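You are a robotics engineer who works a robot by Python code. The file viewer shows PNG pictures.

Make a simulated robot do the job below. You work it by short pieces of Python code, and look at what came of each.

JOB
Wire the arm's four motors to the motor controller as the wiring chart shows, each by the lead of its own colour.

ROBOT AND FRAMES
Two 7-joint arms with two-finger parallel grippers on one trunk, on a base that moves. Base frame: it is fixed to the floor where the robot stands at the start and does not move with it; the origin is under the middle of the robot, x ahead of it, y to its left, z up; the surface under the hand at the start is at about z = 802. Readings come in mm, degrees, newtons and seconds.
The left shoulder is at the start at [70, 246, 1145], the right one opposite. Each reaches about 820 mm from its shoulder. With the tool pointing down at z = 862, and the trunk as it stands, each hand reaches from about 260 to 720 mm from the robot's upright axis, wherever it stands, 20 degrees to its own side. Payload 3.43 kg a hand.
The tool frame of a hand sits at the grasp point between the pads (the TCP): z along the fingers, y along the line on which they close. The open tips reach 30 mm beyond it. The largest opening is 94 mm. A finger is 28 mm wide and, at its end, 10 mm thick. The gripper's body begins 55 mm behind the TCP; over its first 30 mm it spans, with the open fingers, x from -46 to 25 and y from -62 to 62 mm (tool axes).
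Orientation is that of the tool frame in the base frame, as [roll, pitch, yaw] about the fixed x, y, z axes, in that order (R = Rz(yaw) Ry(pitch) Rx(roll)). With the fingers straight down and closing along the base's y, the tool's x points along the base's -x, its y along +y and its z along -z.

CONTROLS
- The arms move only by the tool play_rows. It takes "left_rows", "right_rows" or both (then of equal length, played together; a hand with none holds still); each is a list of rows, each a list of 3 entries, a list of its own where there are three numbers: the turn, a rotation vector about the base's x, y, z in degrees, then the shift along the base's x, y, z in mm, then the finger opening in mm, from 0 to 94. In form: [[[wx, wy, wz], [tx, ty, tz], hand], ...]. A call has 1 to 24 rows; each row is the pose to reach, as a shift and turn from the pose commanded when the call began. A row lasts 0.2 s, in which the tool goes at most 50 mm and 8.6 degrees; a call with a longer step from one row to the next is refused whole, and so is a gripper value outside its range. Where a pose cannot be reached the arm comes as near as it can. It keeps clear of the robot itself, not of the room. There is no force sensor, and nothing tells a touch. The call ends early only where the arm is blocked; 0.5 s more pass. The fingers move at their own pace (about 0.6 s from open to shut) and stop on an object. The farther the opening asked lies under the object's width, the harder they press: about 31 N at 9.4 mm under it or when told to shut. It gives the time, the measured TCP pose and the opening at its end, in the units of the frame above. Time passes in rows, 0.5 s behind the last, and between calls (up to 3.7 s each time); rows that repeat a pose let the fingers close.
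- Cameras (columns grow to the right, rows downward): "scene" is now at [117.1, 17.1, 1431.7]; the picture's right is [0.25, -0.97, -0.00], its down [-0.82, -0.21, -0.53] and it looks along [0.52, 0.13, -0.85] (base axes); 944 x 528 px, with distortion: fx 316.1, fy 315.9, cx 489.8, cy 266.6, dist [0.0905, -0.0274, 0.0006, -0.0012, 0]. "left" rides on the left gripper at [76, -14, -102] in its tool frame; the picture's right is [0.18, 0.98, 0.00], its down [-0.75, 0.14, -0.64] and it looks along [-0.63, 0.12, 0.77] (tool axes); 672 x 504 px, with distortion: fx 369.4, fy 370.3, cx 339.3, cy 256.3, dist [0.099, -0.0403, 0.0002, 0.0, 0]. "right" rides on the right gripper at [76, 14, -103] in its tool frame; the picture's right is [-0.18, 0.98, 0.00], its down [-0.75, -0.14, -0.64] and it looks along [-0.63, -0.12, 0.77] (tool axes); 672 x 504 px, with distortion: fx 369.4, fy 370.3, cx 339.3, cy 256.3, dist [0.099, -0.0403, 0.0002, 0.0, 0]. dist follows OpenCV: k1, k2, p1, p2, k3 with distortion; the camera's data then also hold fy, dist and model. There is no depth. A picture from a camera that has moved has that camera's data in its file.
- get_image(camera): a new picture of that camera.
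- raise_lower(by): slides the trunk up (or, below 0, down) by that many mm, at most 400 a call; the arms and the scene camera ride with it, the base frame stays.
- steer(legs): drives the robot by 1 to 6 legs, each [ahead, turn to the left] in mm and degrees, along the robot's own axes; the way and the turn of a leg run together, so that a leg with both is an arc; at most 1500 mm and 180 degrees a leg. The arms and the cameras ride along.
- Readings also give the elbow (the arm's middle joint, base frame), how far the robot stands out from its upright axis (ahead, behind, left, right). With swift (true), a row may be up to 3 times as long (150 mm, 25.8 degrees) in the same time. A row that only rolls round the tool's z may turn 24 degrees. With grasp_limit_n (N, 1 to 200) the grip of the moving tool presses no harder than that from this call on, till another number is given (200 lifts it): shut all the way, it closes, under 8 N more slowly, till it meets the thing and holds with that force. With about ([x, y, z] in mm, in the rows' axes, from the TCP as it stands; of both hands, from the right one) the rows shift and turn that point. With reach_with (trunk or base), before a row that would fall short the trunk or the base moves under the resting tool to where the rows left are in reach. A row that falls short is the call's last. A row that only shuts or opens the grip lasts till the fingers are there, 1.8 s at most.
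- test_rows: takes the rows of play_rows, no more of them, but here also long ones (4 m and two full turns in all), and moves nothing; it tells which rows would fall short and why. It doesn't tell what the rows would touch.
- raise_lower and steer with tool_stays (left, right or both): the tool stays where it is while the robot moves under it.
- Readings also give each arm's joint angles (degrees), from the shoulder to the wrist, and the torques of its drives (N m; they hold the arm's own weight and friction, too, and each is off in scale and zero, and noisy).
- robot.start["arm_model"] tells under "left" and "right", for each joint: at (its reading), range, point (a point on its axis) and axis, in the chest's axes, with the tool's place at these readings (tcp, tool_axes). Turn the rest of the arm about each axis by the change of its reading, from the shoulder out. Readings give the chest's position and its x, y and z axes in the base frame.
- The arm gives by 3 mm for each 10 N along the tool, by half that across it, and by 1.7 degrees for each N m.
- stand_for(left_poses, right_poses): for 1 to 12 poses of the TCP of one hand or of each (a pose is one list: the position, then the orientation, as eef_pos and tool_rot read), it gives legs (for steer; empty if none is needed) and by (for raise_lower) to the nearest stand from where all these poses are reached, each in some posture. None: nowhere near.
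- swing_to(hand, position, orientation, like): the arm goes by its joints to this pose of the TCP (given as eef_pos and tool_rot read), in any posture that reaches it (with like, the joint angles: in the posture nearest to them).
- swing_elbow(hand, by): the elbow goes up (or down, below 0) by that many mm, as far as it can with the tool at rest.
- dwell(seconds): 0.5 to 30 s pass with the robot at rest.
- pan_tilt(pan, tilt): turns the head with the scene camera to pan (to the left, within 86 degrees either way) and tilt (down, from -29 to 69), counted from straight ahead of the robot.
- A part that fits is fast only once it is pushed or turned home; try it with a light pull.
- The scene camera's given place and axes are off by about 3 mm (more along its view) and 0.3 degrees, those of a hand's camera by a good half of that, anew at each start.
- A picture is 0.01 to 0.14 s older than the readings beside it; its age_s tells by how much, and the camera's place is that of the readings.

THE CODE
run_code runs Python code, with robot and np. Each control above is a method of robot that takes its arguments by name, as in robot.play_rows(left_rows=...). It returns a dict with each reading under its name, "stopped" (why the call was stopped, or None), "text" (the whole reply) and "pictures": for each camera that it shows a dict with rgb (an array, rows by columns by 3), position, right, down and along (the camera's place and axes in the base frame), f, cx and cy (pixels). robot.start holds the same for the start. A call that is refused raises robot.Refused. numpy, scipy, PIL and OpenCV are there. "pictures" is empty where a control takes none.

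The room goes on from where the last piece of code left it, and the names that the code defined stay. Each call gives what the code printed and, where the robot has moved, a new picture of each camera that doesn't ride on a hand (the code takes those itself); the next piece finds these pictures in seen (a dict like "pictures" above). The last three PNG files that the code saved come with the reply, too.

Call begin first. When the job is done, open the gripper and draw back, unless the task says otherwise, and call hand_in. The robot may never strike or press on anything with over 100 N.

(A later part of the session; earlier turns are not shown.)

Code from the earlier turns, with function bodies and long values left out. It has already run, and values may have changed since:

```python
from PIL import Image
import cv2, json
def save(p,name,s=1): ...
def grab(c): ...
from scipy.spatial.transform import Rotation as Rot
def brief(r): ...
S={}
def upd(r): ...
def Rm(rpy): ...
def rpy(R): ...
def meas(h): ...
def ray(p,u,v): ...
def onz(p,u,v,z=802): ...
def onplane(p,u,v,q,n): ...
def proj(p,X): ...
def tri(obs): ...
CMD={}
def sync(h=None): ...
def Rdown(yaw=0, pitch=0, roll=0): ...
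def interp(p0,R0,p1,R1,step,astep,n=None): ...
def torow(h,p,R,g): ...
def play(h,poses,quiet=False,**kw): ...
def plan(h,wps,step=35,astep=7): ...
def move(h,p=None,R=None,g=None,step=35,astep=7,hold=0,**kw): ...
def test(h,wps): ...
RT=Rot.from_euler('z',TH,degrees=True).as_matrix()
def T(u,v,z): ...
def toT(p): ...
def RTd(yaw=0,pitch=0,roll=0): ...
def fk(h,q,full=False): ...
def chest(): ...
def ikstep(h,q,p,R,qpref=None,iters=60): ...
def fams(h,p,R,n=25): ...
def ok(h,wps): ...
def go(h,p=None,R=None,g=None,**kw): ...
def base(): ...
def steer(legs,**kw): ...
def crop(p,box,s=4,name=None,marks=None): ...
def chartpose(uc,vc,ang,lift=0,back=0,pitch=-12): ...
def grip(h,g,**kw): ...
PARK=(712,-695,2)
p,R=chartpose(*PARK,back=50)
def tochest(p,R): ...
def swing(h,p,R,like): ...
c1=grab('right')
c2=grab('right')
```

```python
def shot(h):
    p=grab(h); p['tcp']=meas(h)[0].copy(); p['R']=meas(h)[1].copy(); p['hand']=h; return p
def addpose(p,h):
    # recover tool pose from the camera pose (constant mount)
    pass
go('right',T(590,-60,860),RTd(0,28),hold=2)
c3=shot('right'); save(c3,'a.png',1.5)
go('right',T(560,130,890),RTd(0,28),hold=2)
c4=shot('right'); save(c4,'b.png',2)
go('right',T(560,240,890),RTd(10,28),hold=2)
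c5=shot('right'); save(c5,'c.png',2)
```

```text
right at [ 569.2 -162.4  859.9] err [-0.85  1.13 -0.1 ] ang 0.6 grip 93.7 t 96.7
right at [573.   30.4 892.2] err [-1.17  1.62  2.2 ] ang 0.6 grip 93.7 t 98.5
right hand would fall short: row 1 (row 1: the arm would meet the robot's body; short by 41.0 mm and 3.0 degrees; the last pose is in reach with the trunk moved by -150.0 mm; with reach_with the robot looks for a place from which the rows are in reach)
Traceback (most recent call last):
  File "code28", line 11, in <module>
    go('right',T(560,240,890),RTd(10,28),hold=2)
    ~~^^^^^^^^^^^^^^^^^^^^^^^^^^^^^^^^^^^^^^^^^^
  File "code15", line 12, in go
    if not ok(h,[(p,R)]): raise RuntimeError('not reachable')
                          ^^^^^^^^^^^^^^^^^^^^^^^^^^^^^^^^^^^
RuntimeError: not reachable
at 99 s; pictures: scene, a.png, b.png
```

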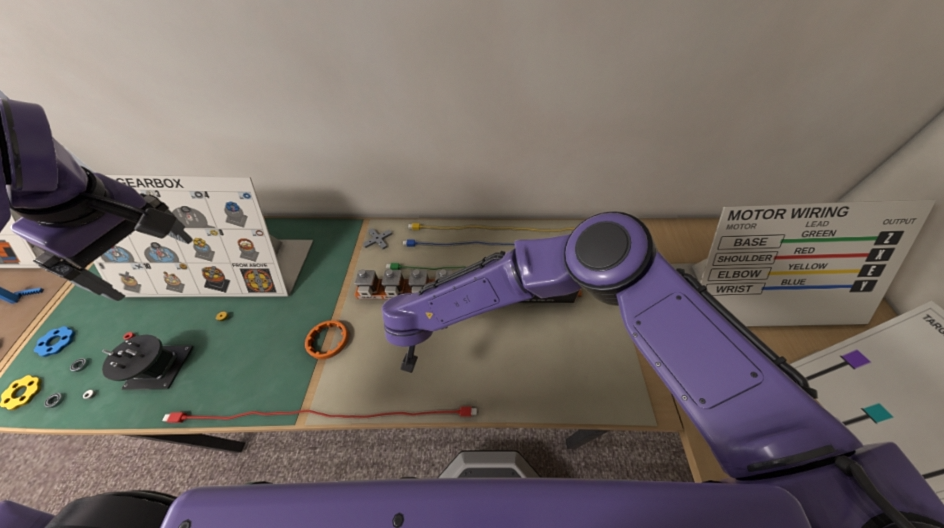

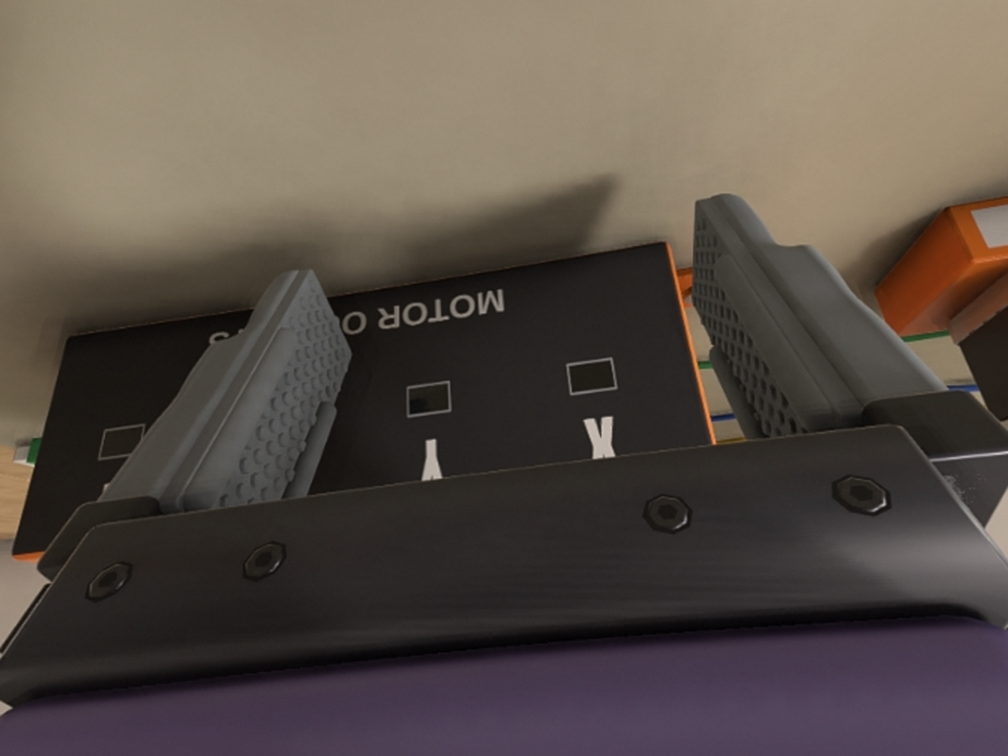

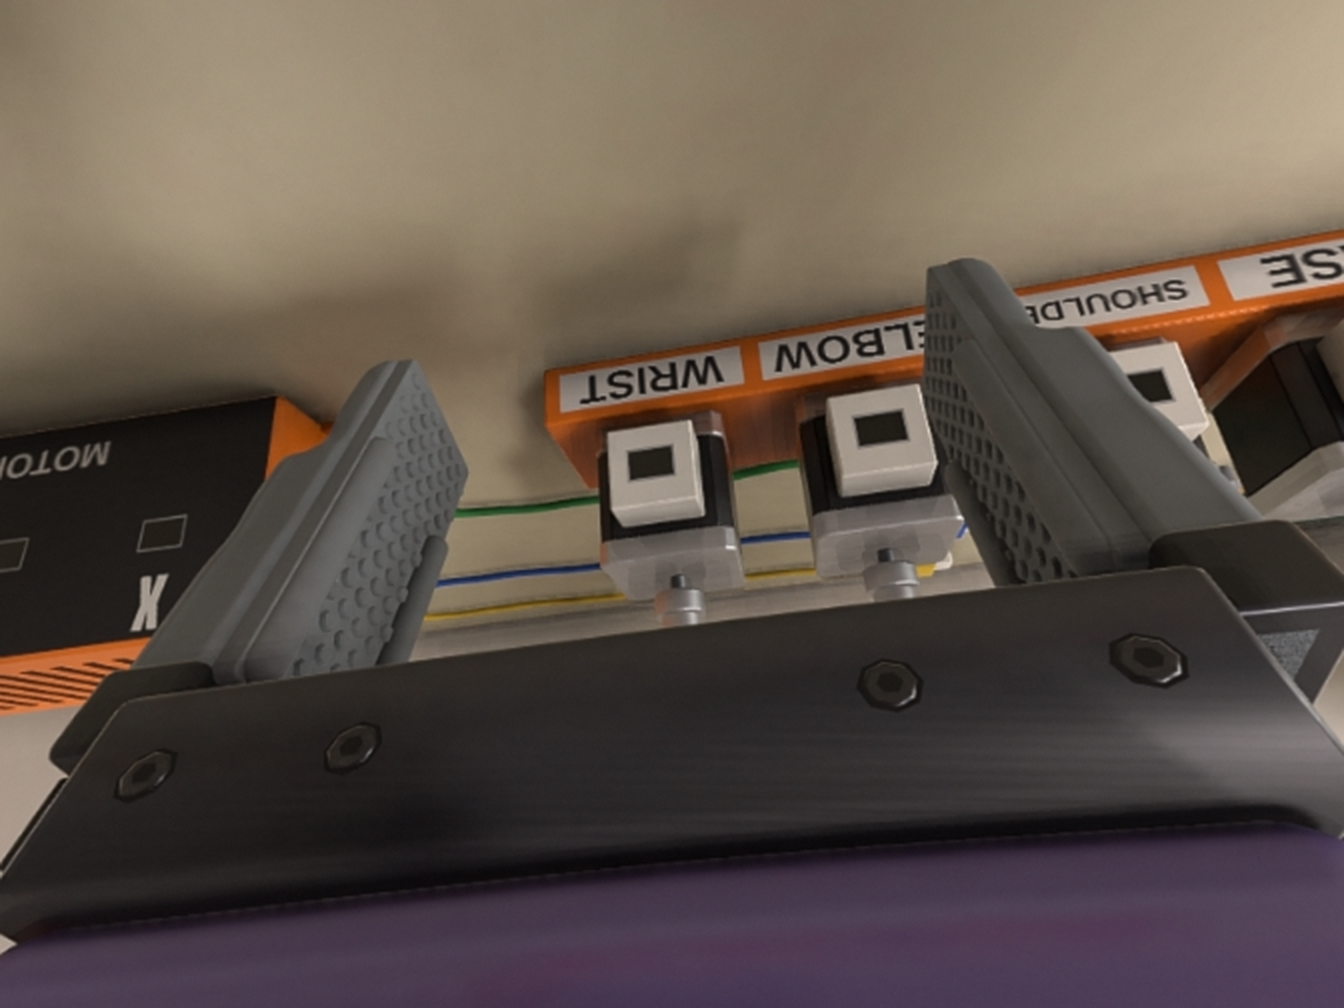

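```python
go('right',T(590,105,865),RTd(0,28),hold=2); c5=shot('right')
go('right',T(520,-200,950),RTd(0,28))
go('left',T(540,300,1020),RTd(30,28))
go('left',T(560,250,890),RTd(0,28),hold=2); l1=shot('left'); save(l1,'a.png',2)
go('left',T(590,190,865),RTd(0,28),hold=2); l2=shot('left'); save(l2,'b.png',2)
go('left',T(590,270,865),RTd(0,28),hold=2); l3=shot('left'); save(l3,'c.png',2)
print(S['left_joint angles'])
```

```text
right at [600.5  -1.3 865.1] err [ 1.23 -0.16  0.1 ] ang 0.5 grip 93.7 t 99.5
right at [ 475.5 -288.9  950.9] err [-0.86  0.02  0.9 ] ang 0.4 grip 93.7 t 102.1
left at [ 586.5  200.4 1017.6] err [ 1.91  0.77 -2.4 ] ang 0.2 grip 94.0 t 104.3
left at [597.6 148.  888.8] err [ 2.18  1.12 -1.2 ] ang 0.4 grip 94.0 t 105.9
left at [614.7  82.8 863.6] err [ 0.38  0.28 -1.4 ] ang 0.4 grip 94.0 t 107.1
left at [630.9 162.  864.5] err [ 2.41  0.75 -0.5 ] ang 0.2 grip 94.0 t 108.1
[103.6, 53.5, 33.9, 115.0, 23.5, 46.6, -98.5]
at 108 s; pictures: scene, a.png, b.png, c.png
```

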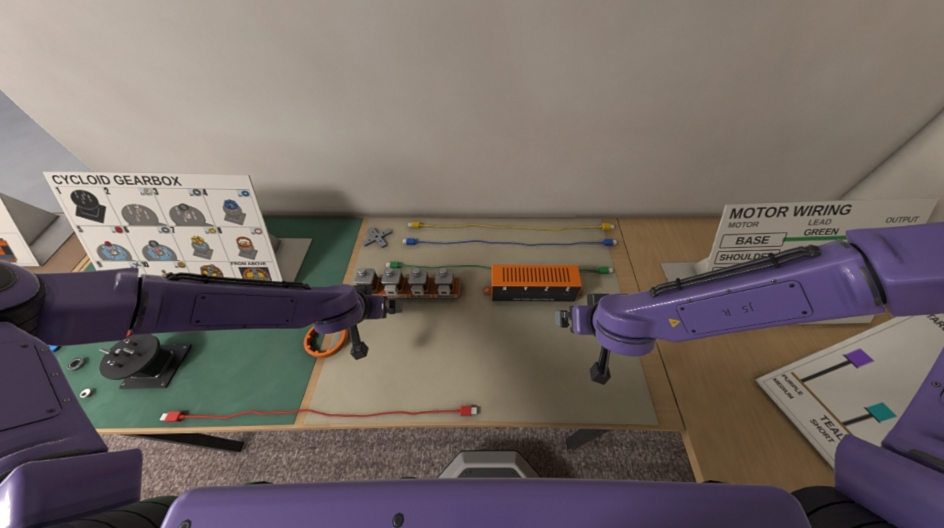

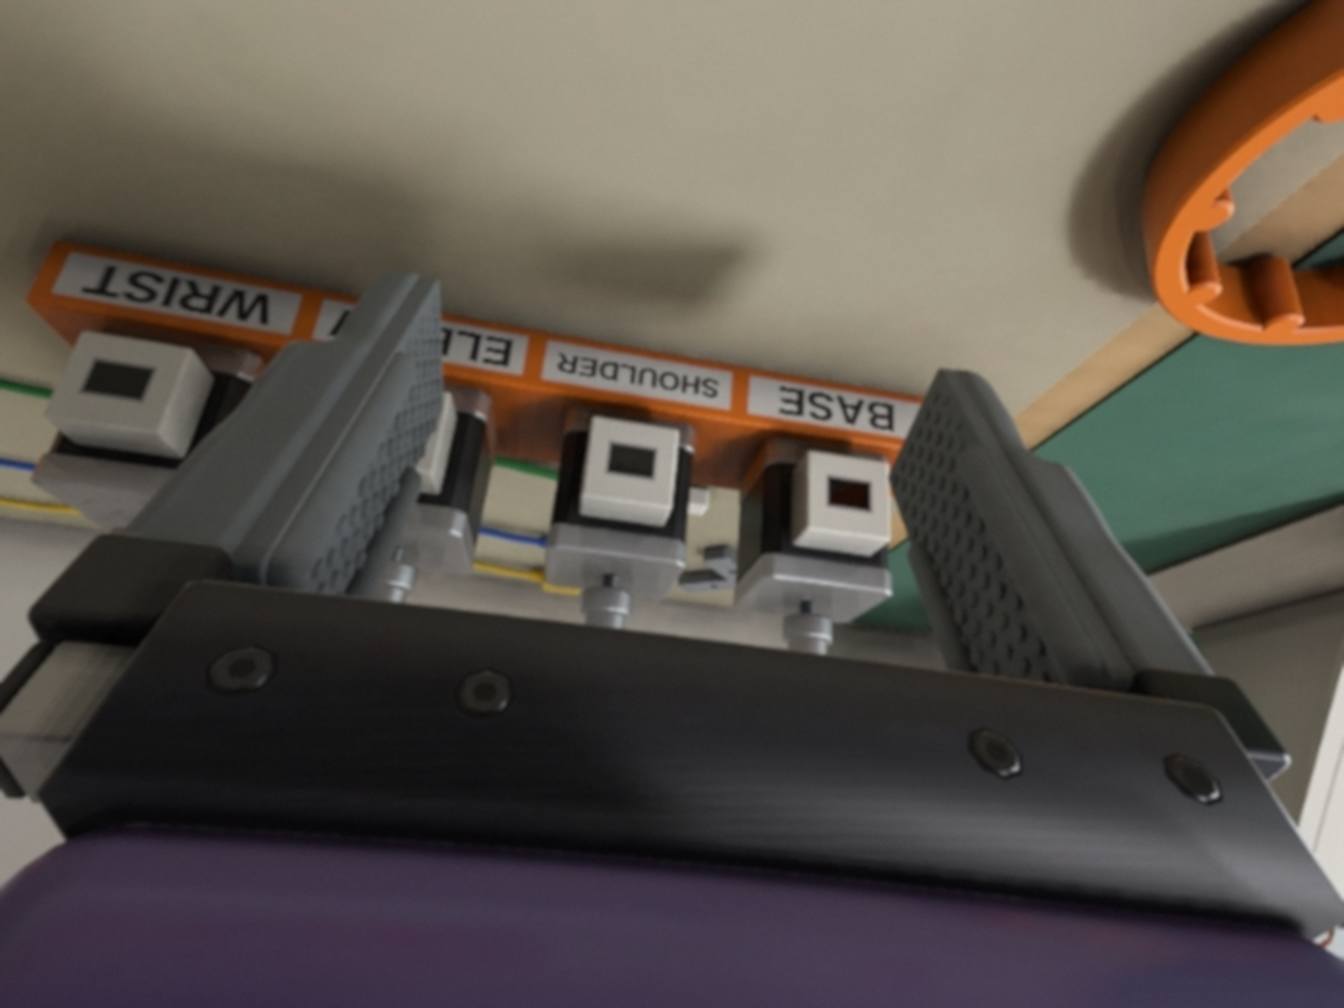

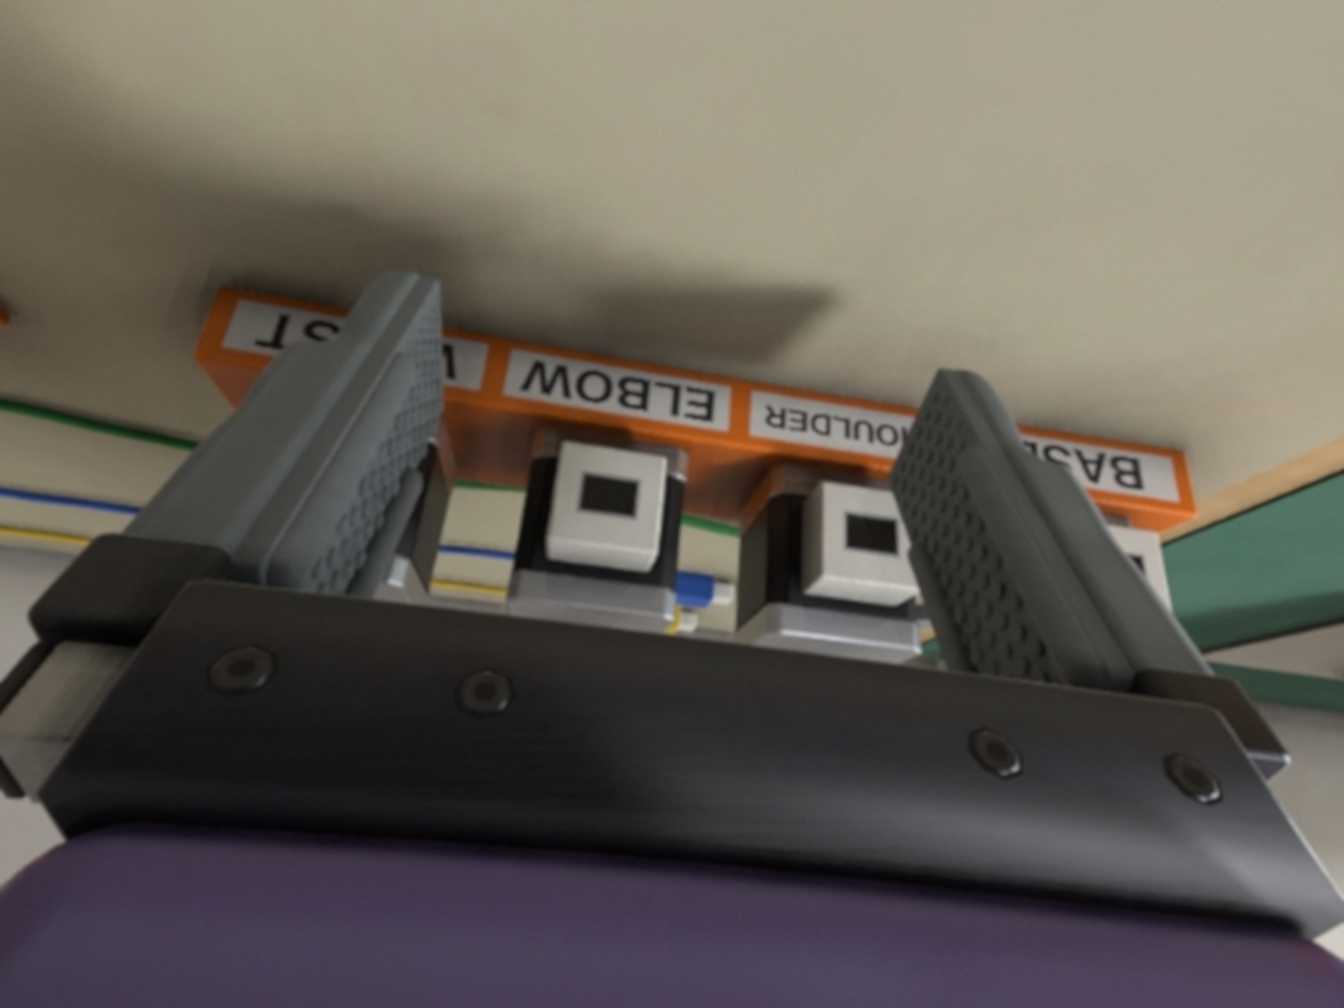

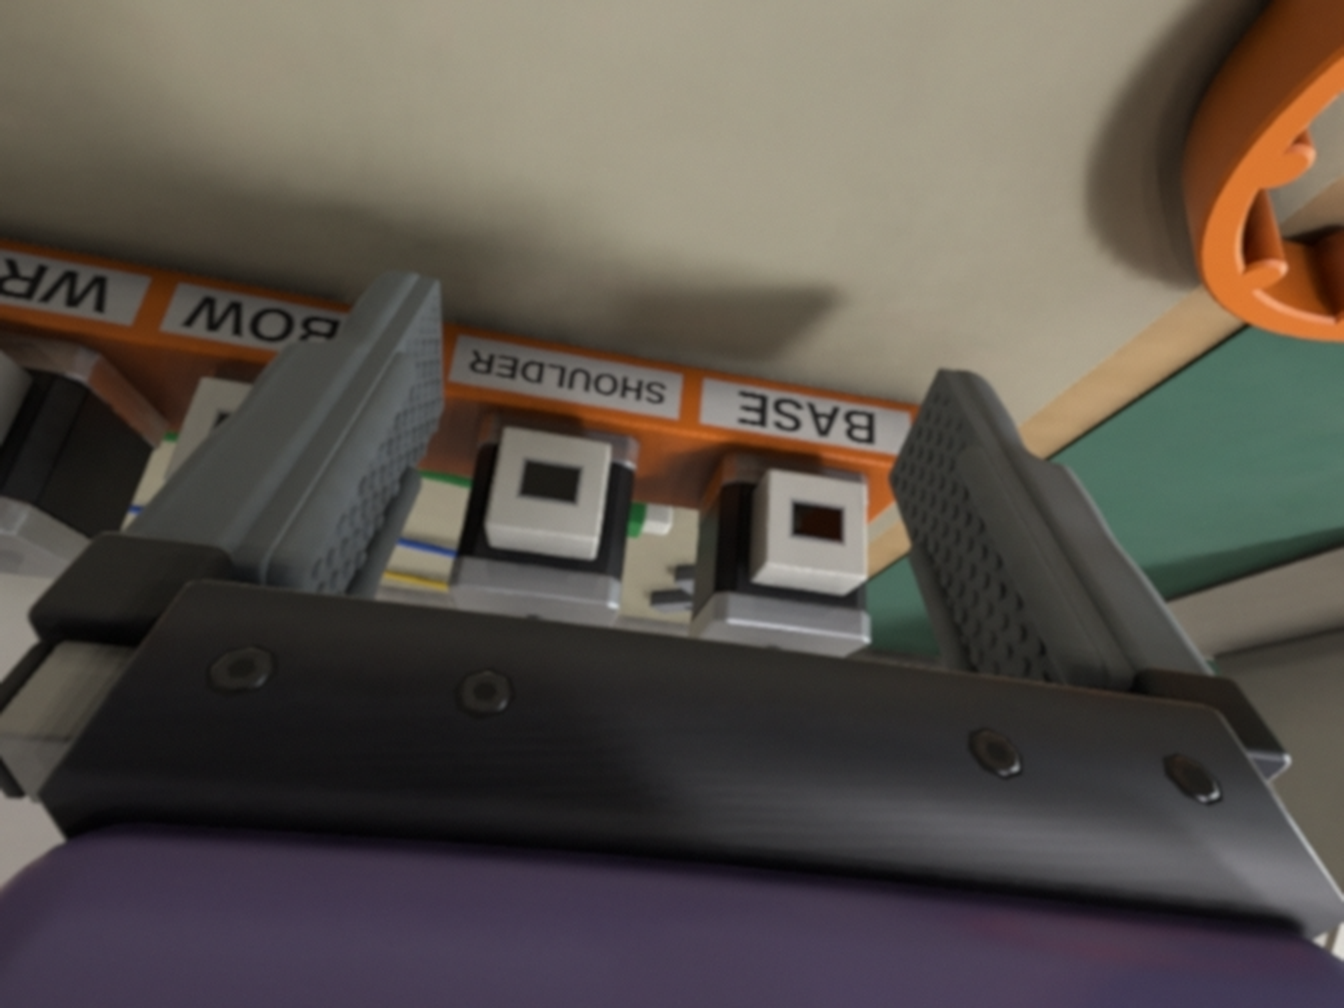

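```python
def px(U,V,s=2): return ((U+.5)/s-.5,(V+.5)/s-.5)
OB={'Y':[(c1,*px(805,445)),(c3,*px(429,399,1.5))],'Z':[(c1,*px(625,471)),(c2,*px(813,495))],'X':[(c3,*px(592,376,1.5)),(c4,*px(162,533))],
'E':[(c2,*px(593,526)),(c3,*px(122.5,442,1.5))],
'WRIST':[(c4,*px(650,463)),(l1,*px(118,379))],'ELBOW':[(c4,*px(881,428)),(l2,*px(609,495))],'SHOULDER':[(l1,*px(631,460)),(l2,*px(871,534)),(l3,*px(550,481))],'BASE':[(l1,*px(849,494)),(l3,*px(818,521))]}
for k,o in OB.items():
    X,e=tri(o); print(k,toT(X),e)
def rect(p,uplane,vr,zr,s=12):
    # rectified view of the plane u=const ; v grows to the left, z up
    vs=np.arange(vr[1],vr[0],-1/s); zs=np.arange(zr[1],zr[0],-1/s)
    V,Z=np.meshgrid(vs,zs); P=np.c_[np.full(V.size,uplane),V.ravel(),Z.ravel()]@RT.T
    uv=fproj(p,P).reshape(*V.shape,2).astype(np.float32)
    return cv2.remap(p['rgb'],uv[...,0],uv[...,1],cv2.INTER_CUBIC)
def fproj(p,X):
    X=np.atleast_2d(np.array(X,float))-p['position']
    z=X@p['along']; x=X@p['right']/z; y=X@p['down']/z
    k1,k2,p1,p2,k3=p['dist']; r2=x*x+y*y; f=1+k1*r2+k2*r2*r2+k3*r2**3
    return np.c_[p['f']*(x*f+2*p1*x*y+p2*(r2+2*x*x))+p['cx'],p['fy']*(y*f+p1*(r2+2*y*y)+2*p2*x*y)+p['cy']]
Xz=toT(tri(OB['Z'])[0]); Xw=toT(tri(OB['WRIST'])[0]); Xs=toT(tri(OB['SHOULDER'])[0])
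a=rect(c2,Xz[0],(Xz[1]-20,Xz[1]+20),(Xz[2]-20,Xz[2]+20)); b=rect(c5,Xw[0],(Xw[1]-20,Xw[1]+20),(Xw[2]-20,Xw[2]+20)); c=rect(l3,Xs[0],(Xs[1]-20,Xs[1]+20),(Xs[2]-20,Xs[2]+20))
Image.fromarray(np.hstack([x[:480,:480] for x in (a,b,c)])).save('a.png')
```

```text
Y [636.85 -92.68 848.28] [0.36, 0.36]
Z [ 630.2  -144.52  850.73] [0.04, 0.04]
X [632.17 -39.68 849.23] [1.31, 1.31]
E [ 635.16 -197.38  848.83] [0.26, 0.26]
WRIST [640.28 111.24 847.2 ] [2.27, 2.27]
ELBOW [631.74 178.81 851.67] [2.44, 2.44]
SHOULDER [637.52 244.91 851.25] [0.56, 0.54, 1.07]
BASE [655.23 316.34 843.21] [0.8, 0.8]
at 108 s; pictures: a.png
```

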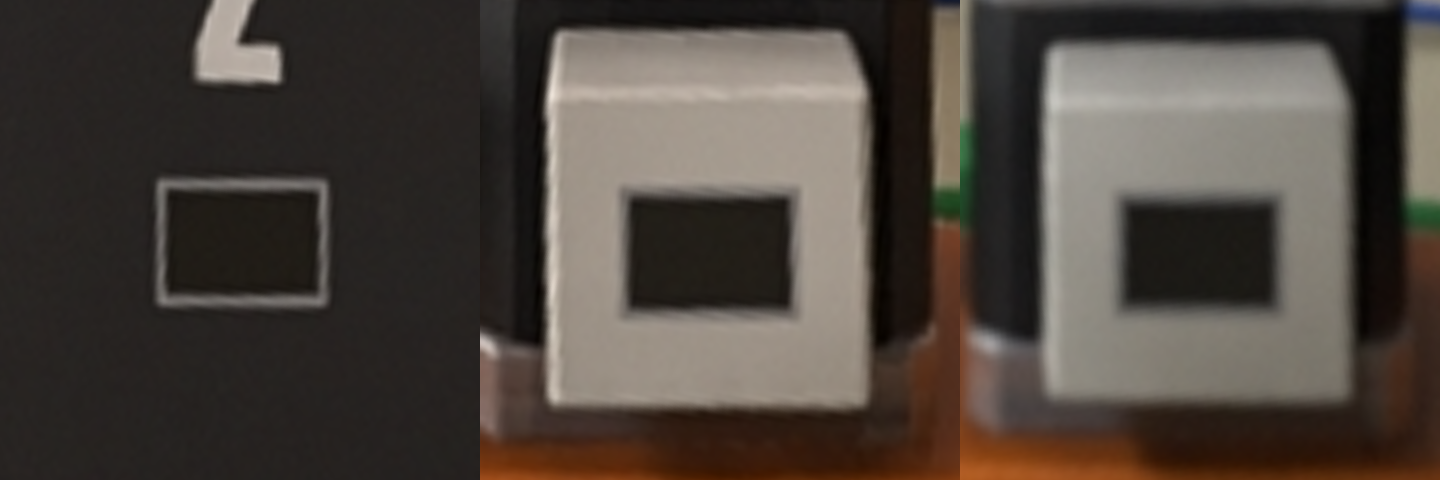

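```python
PH=15
go('left',T(520,300,980),RTd(0,PH))
print(ok('left',[(T(378,620,930),RTd(90,PH)),(T(378,630,835),RTd(90,PH))]))
print(ok('right',[(T(374,60,930),RTd(-90,PH)),(T(374,50,835),RTd(-90,PH))]))
print(robot.stand_for(left_poses=[list(T(378,630,835))+list(rpy(RTd(90,PH))),list(T(610,245,872))+list(rpy(RTd(0,PH)))],right_poses=[list(T(374,50,835))+list(rpy(RTd(-90,PH))),list(T(610,-40,872))+list(rpy(RTd(0,PH)))])['text'])
```

```text
left at [569.9 204.2 978.5] err [ 4.99  1.03 -1.5 ] ang 0.3 grip 94.0 t 109.5
True
True
legs: []
by: 0.0
at 110 s; pictures: scene
```

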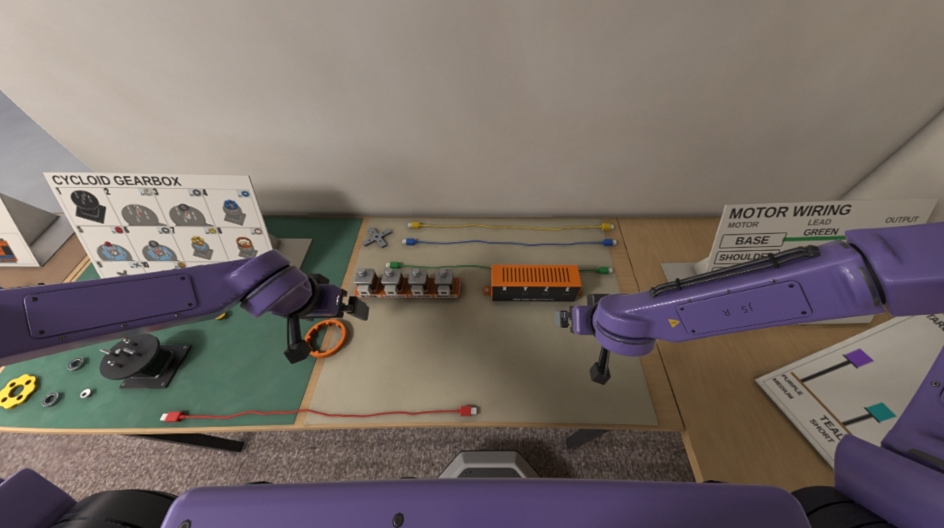

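```python
go('left',T(378,620,940),RTd(90,PH),g=50)
go('left',T(378,625,880),RTd(90,PH),g=50,hold=2); lr1=shot('left'); save(lr1,'a.png',2)
go('right',T(374,60,940),RTd(-90,PH),g=50)
go('right',T(374,55,880),RTd(-90,PH),g=50,hold=2); rr1=shot('right'); save(rr1,'b.png',2)
print(S['left_joint angles'],S['right_joint angles'],toT(S['left_elbow']),toT(S['right_elbow']))
```

```text
left at [483.3 542.4 940.6] err [ 1.48 -0.86  0.6 ] ang 0.3 grip 49.7 t 112.7
left at [483.5 548.9 878.6] err [ 0.8   0.72 -1.4 ] ang 0.3 grip 49.7 t 113.8
right at [378.   -6.2 938.7] err [-0.71  0.98 -1.3 ] ang 0.4 grip 49.8 t 116.9
right at [378.  -10.9 880. ] err [0.17 1.2  0.  ] ang 0.3 grip 49.8 t 118.0
[141.8, 48.0, -41.8, 105.5, 106.9, 11.1, -83.5] [78.0, -4.4, 67.1, 101.7, 46.3, 102.9, -12.0] [ 308.66  471.61 1375.  ] [ 461.99 -198.12 1178.6 ]
at 118 s; pictures: scene, a.png, b.png
```

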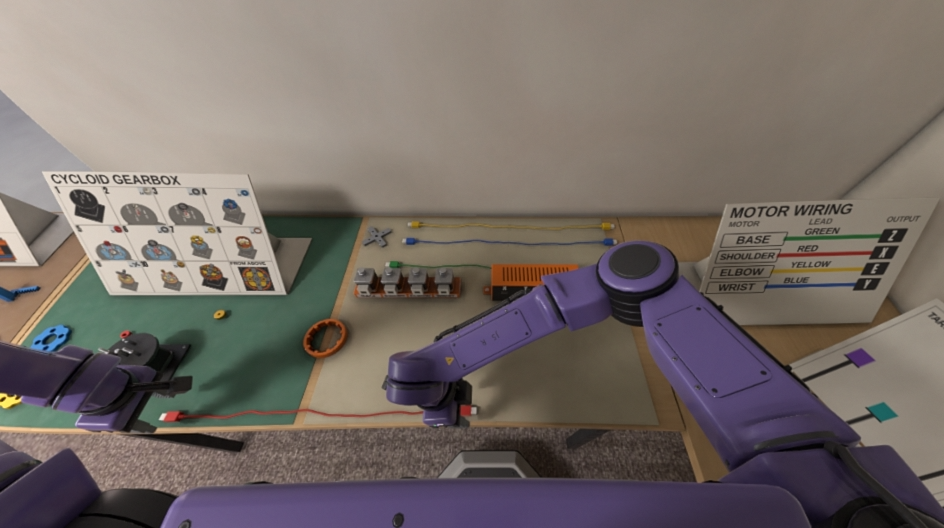

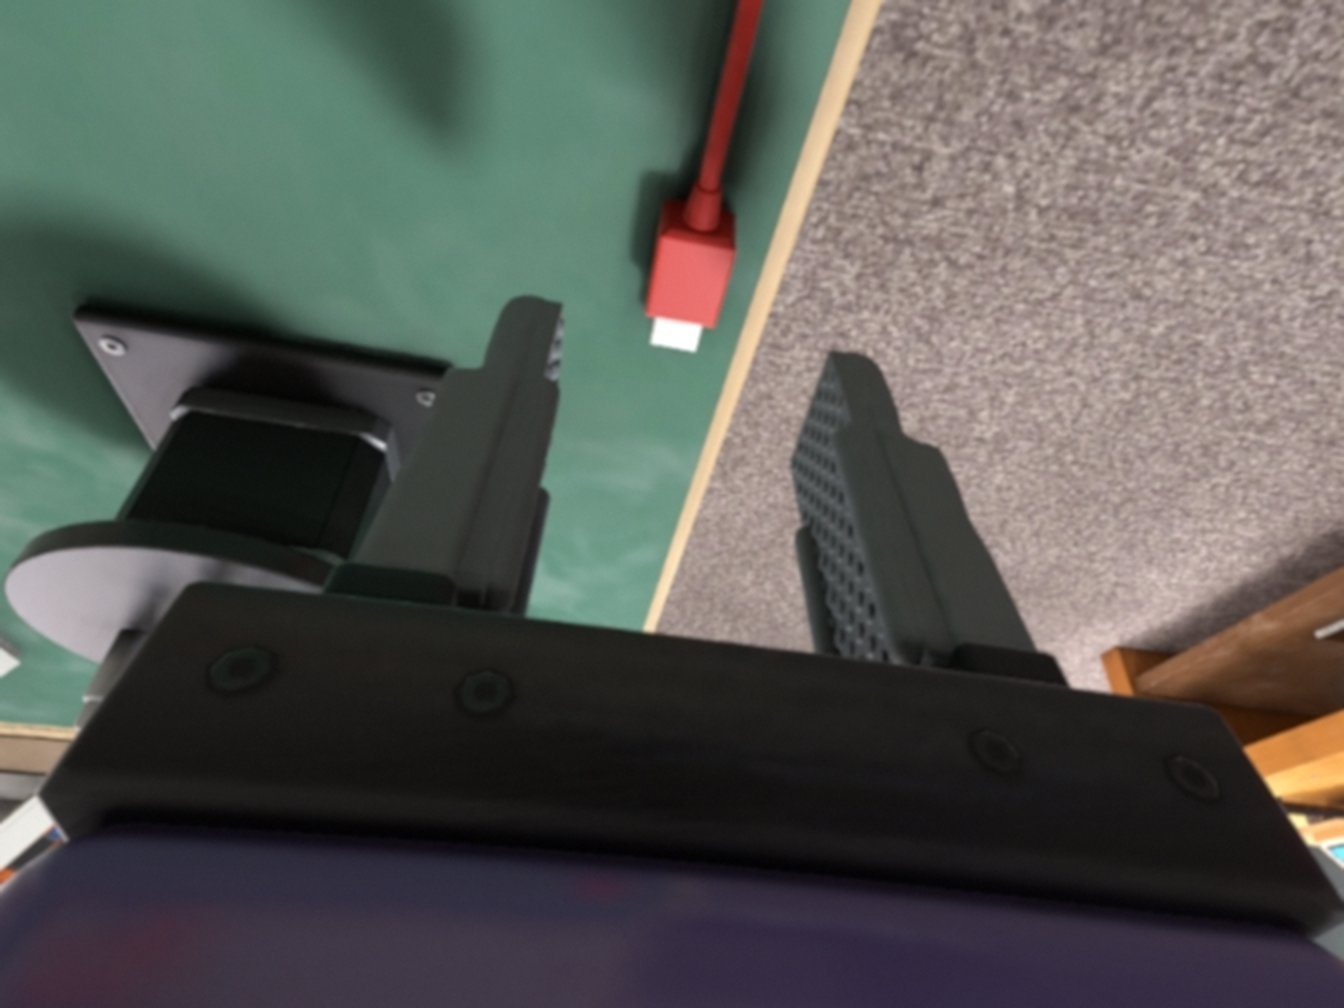

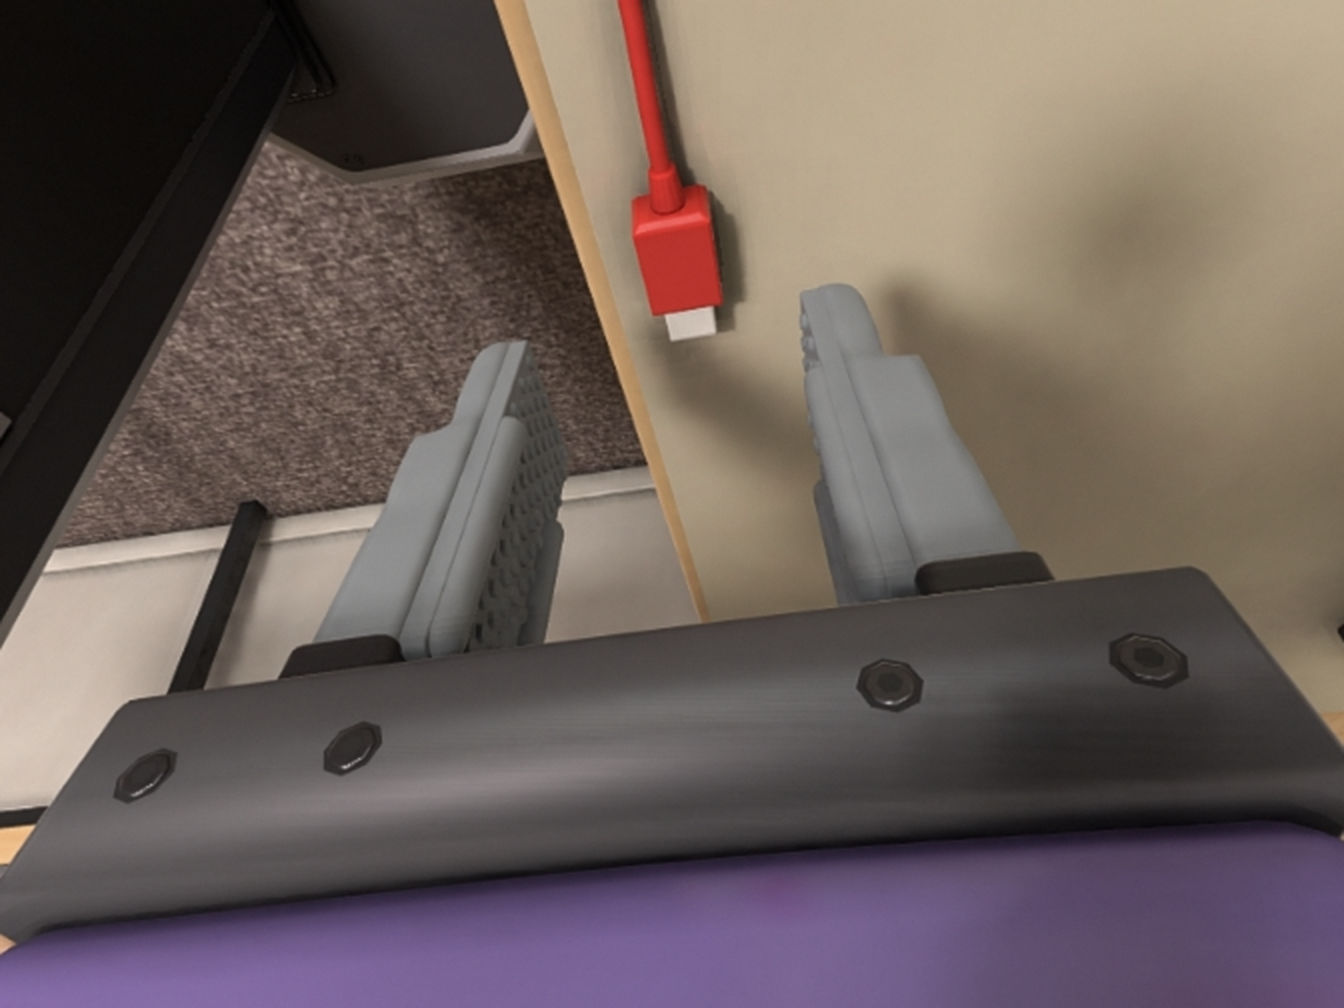

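```python
crop(rr1,(300,70,390,190),9,'a.png'); crop(lr1,(300,70,390,190),9,'b.png')
a=np.hstack([crop(rr1,(300,70,390,190),8),crop(lr1,(300,70,390,190),8)]); Image.fromarray(a).save('a.png')
import os; os.remove('b.png')
b=toT(onz(rr1,*px(670,191),802)); print('rear bottom',b)
print('rear top',toT(onplane(rr1,*px(672,227),T(*b),T(0,1,0))))
for z in (814,816,818):
    print(z,[toT(onz(rr1,*px(*q),z))[:2] for q in [(634,235),(712,221),(723,304),(652,316)]])
```

```text
rear bottom [374.08  62.43 802.  ]
rear top [374.02  62.43 815.19]
814 [array([365.47,  61.49]), array([382.58,  61.23]), array([382.07,  39.22]), array([364.71,  39.42])]
816 [array([365.77,  62.81]), array([382.63,  62.55]), array([382.13,  40.85]), array([365.01,  41.05])]
818 [array([366.06,  64.13]), array([382.69,  63.88]), array([382.2 ,  42.48]), array([365.31,  42.68])]
at 118 s; pictures: a.png
```

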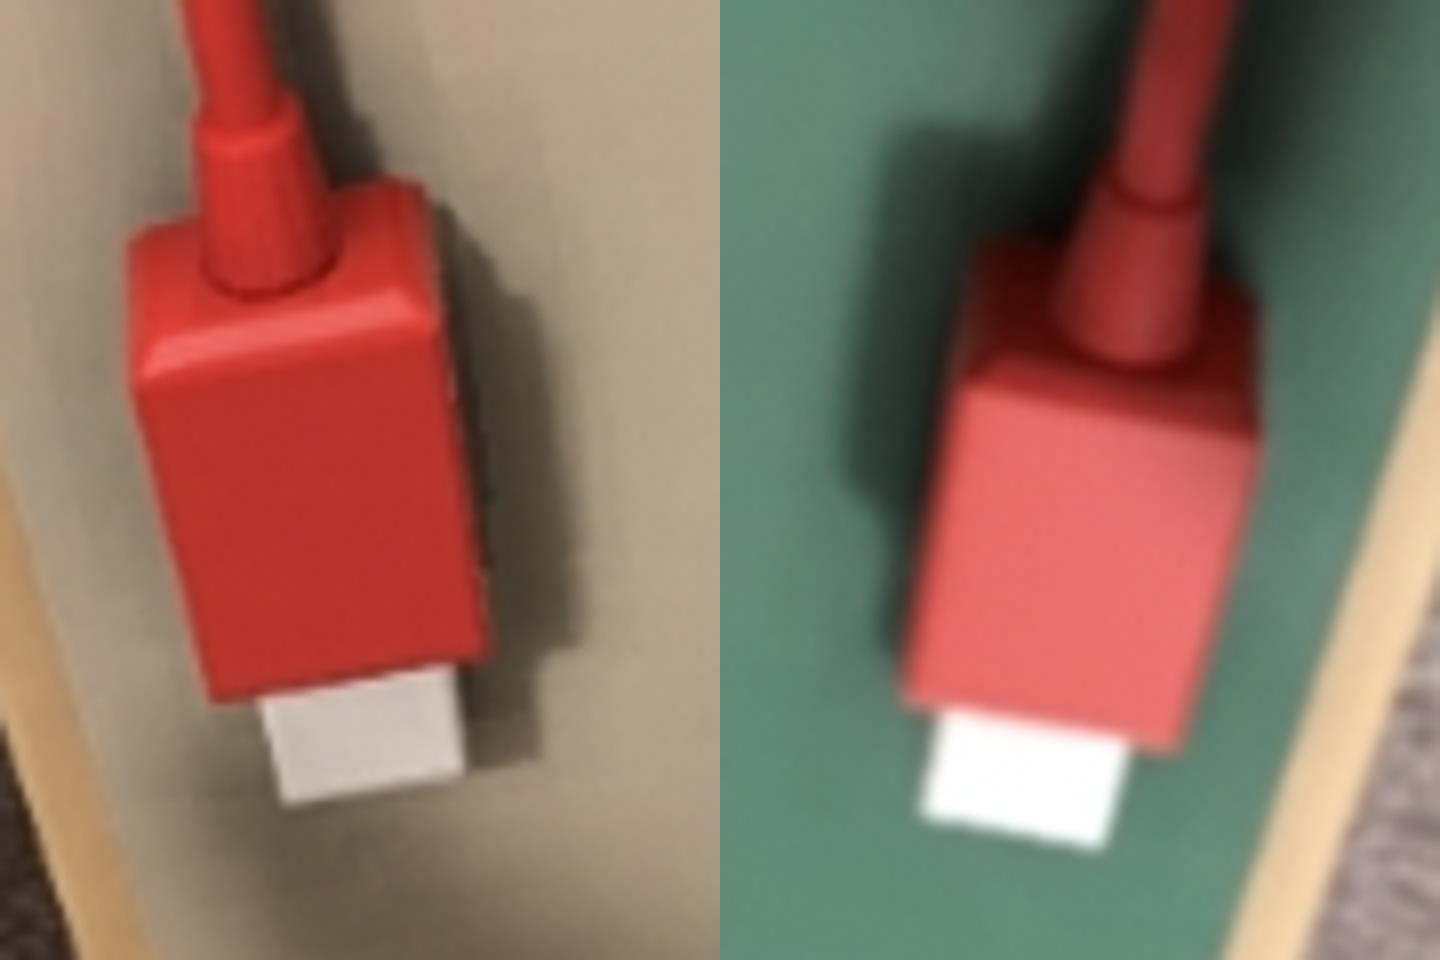

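```python
def intool(p,U,V,axis,val,s=2):
    o,d=ray(p,*px(U,V,s)); o=p['R'].T@(o-p['tcp']); d=p['R'].T@d
    return o+d*(val-o[axis])/d[axis]
print('cam in tool',rr1['R'].T@(rr1['position']-rr1['tcp']),lr1['R'].T@(lr1['position']-lr1['tcp']))
for U,V in [(527,341),(568,472),(802,291)]: print('R50',intool(rr1,U,V,2,30))
for U,V in [(415,360),(468,470),(927,268),(923,402)]: print('R94',intool(c4,U,V,2,30))
for U,V in [(562,303),(830,352),(792,462)]: print('L50',intool(lr1,U,V,2,30))
for U,V in [(439,281),(443,412),(940,370),(891,477)]: print('L94',intool(l3,U,V,2,30))
PW,PL,PT,TW,TL,TT=17.,24.,14.,12.,11.,8.
def plugpts():
    # plug frame: origin middle of the body's front face, x to the tip, y left, z up
    B=np.array([[x,y,z] for x in(-PL,0) for y in(-PW/2,PW/2) for z in(-PT/2,PT/2)])
    Tp=np.array([[x,y,z] for x in(0,TL) for y in(-TW/2,TW/2) for z in(-TT/2,TT/2)])
    return B,Tp
EDG=[(0,1),(2,3),(4,5),(6,7),(0,2),(1,3),(4,6),(5,7),(0,4),(1,5),(2,6),(3,7)]
def topview(p,cen,half=30,z=816,s=10):
    us=np.arange(cen[0]+half,cen[0]-half,-1/s); vs=np.arange(cen[1]+half,cen[1]-half,-1/s)
    V,U=np.meshgrid(vs,us); P=np.c_[U.ravel(),V.ravel(),np.full(U.size,z)]@RT.T
    uv=fproj(p,P).reshape(*U.shape,2).astype(np.float32)
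    a=cv2.remap(p['rgb'],uv[...,0],uv[...,1],cv2.INTER_CUBIC)
    for k in range(-half,half+1,10):
        i=int((half-k)*s)
        cv2.line(a,(i,0),(i,8),(255,255,0),1); cv2.line(a,(0,i),(8,i),(255,255,0),1)
        cv2.putText(a,'%d'%(cen[1]+k),(i-12,22),0,.4,(255,255,0)); cv2.putText(a,'%d'%(cen[0]+k),(10,i+4),0,.4,(255,255,0))
    return a
Image.fromarray(np.hstack([topview(lr1,(378,630)),topview(rr1,(374,50))])).save('a.png')
```

```text
cam in tool [  77.24   12.09 -100.92] [  76.91  -14.38 -105.24]
R50 [ 17.21 -28.88  30.  ]
R50 [-14.33 -29.96  30.  ]
R50 [17.48 23.76 30.  ]
R94 [ 17.69 -50.09  30.  ]
R94 [ -9.28 -49.88  30.  ]
R94 [17.75 47.21 30.  ]
R94 [-10.24  47.36  30.  ]
L50 [ 12.83 -25.16  30.  ]
L50 [12.44 28.52 30.  ]
L50 [-15.07  28.76  30.  ]
L94 [ 12.31 -49.06  30.  ]
L94 [-16.09 -49.08  30.  ]
L94 [12.1  48.59 30.  ]
L94 [-14.88  48.91  30.  ]
at 118 s; pictures: a.png
```

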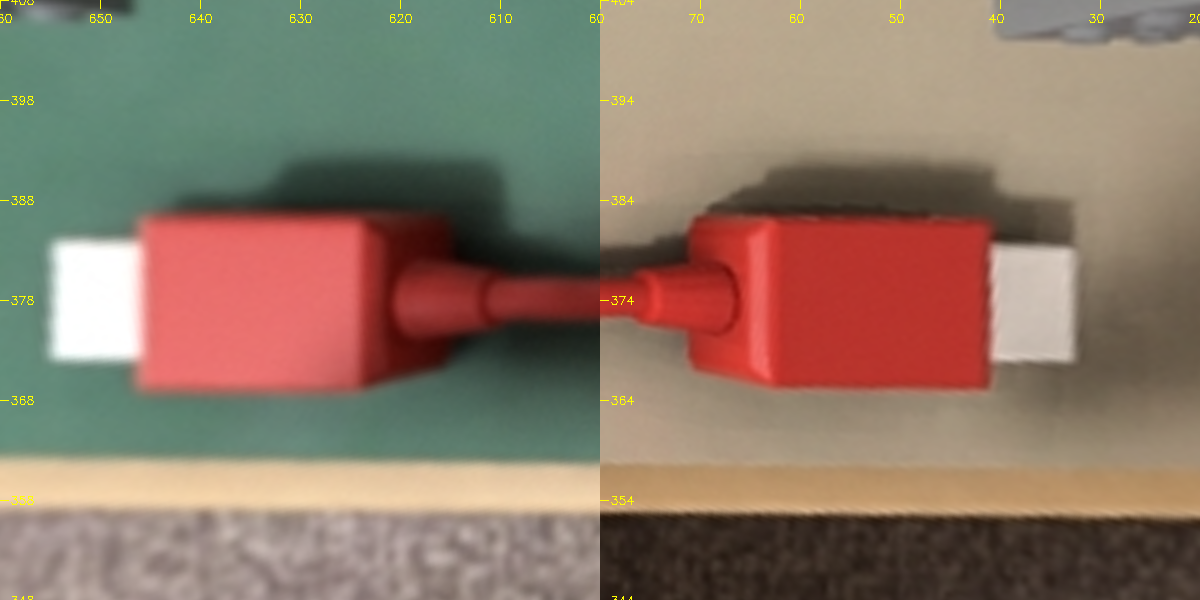

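```python
r=robot.get_image(camera='right'); print(r['text']); print([k for k in r])
for i in range(4):
    r=upd(robot.dwell(seconds=0.5)); 
    for h in ['left','right']:
        p=shot(h); C=np.c_[p['right'],p['down'],p['along']]
        print(h,p['tcp'],p['position'],p['R'].T@(p['position']-p['tcp']),np.round((p['R'].T@C).ravel(),4).tolist())
```

```text
taken
['stopped', 'text', 'taken', 'pictures']
left [485.  547.9 879.8] [481.2 447.2 958.9] [  75.93  -13.56 -102.28] [0.187, -0.7534, -0.6304, 0.9824, 0.1436, 0.1198, 0.0002, -0.6417, 0.7669]
right [378.1 -10.5 879.8] [408.3  86.  957.7] [  77.1    12.28 -100.99] [-0.1854, -0.7542, -0.6301, 0.9827, -0.1417, -0.1197, 0.001, -0.6413, 0.7673]
left [485.  547.9 879.8] [481.2 447.2 958.9] [  75.93  -13.56 -102.28] [0.187, -0.7534, -0.6304, 0.9824, 0.1436, 0.1198, 0.0002, -0.6417, 0.767]
right [378.1 -10.5 879.9] [408.3  86.  957.8] [  77.1    12.28 -100.99] [-0.1853, -0.7542, -0.6301, 0.9827, -0.1416, -0.1196, 0.0009, -0.6413, 0.7673]
left [485.  547.9 879.8] [481.2 447.2 958.9] [  75.93  -13.56 -102.28] [0.187, -0.7534, -0.6304, 0.9824, 0.1436, 0.1199, 0.0002, -0.6417, 0.7669]
right [378.2 -10.6 879.9] [408.4  86.  957.8] [  77.19   12.26 -101.01] [-0.1854, -0.7542, -0.6301, 0.9827, -0.1417, -0.1197, 0.001, -0.6413, 0.7673]
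left [485.  547.9 879.8] [481.2 447.1 958.9] [  76.03  -13.58 -102.31] [0.187, -0.7534, -0.6304, 0.9824, 0.1436, 0.1199, 0.0002, -0.6417, 0.7669]
right [378.2 -10.6 879.9] [408.4  86.  957.8] [  77.19   12.26 -101.01] [-0.1855, -0.7541, -0.6301, 0.9827, -0.1417, -0.1197, 0.001, -0.6413, 0.7673]
at 120 s; pictures: scene
```

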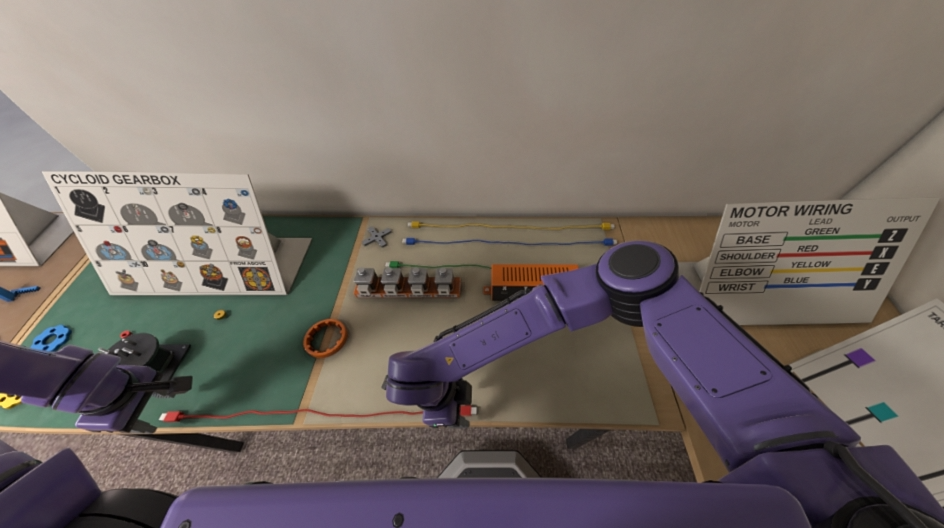

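```python
MNT={'left':(np.array([76,-13.8,-102.3]),np.array([0.187,-0.7534,-0.6304,0.9824,0.1436,0.1198,0.0002,-0.6417,0.7669]).reshape(3,3)),
     'right':(np.array([76,13.8,-102.7]),np.array([-0.1854,-0.7542,-0.6301,0.9827,-0.1417,-0.1197,0.001,-0.6413,0.7673]).reshape(3,3))}
def orth(M):
    U,_,Vt=np.linalg.svd(M); return U@Vt
def shot(h):
    p=grab(h); t,R=meas(h); m,Cm=MNT[h]; Cm=orth(Cm)
    C=orth(np.c_[p['right'],p['down'],p['along']]); R2=C@Cm.T; t2=p['position']-R2@m
    R=orth(R+R2); t=(t+t2)/2
    p['tcp']=t;p['R']=R;p['hand']=h;p['cmd']=[CMD[h][0].copy(),CMD[h][1].copy()]
    p['position']=t+R@m; C=R@Cm; p['right'],p['down'],p['along']=C.T
    return p
PH=10; ZG=835.5
def grasppose(u,v,yaw,dz=0,back=17.5):
    d=np.array([np.cos(np.radians(yaw)),np.sin(np.radians(yaw))]); q=np.array([u,v])-d*(back+(ZG-808)*np.tan(np.radians(PH)))
    return T(q[0],q[1],ZG+dz),RTd(yaw,PH)
def fix(h,n=1):
    # re-base my record of the commanded pose is not needed; report fused error
    p=shot(h); return toT(p['tcp']-CMD[h][0])
go('left',*grasppose(377.7,646.3,90.3,dz=12),g=36,step=15,hold=2); lr2=shot('left')
go('right',*grasppose(373.8,40.8,-91,dz=12),g=36,step=15,hold=2); rr2=shot('right')
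for p in (lr2,rr2): print(toT(p['tcp']),toT(p['tcp']-p['cmd'][0]),Rot.from_matrix(RT.T@p['R']@p['cmd'][1].T@RT).as_rotvec(degrees=True))
Image.fromarray(np.hstack([topview(lr2,(378,630)),topview(rr2,(374,50))])).save('a.png')
Image.fromarray(np.hstack([crop(lr2,(220,80,460,320),3),crop(rr2,(220,80,460,320),3)])).save('b.png')
```

```text
left at [484.3 547.5 845.4] err [ 1.96  0.32 -2.1 ] ang 0.5 grip 35.7 t 121.1
right at [380.5  -1.9 845.7] err [ 1.04  2.22 -1.8 ] ang 0.4 grip 35.5 t 122.3
[380.87 624.67 846.62] [ 3.05  0.72 -0.88] [-0.08  0.41 -0.03]
[374.14  65.65 846.26] [-0.05  2.5  -1.24] [ 0.08  0.27 -0.13]
at 122 s; pictures: scene, a.png, b.png
```

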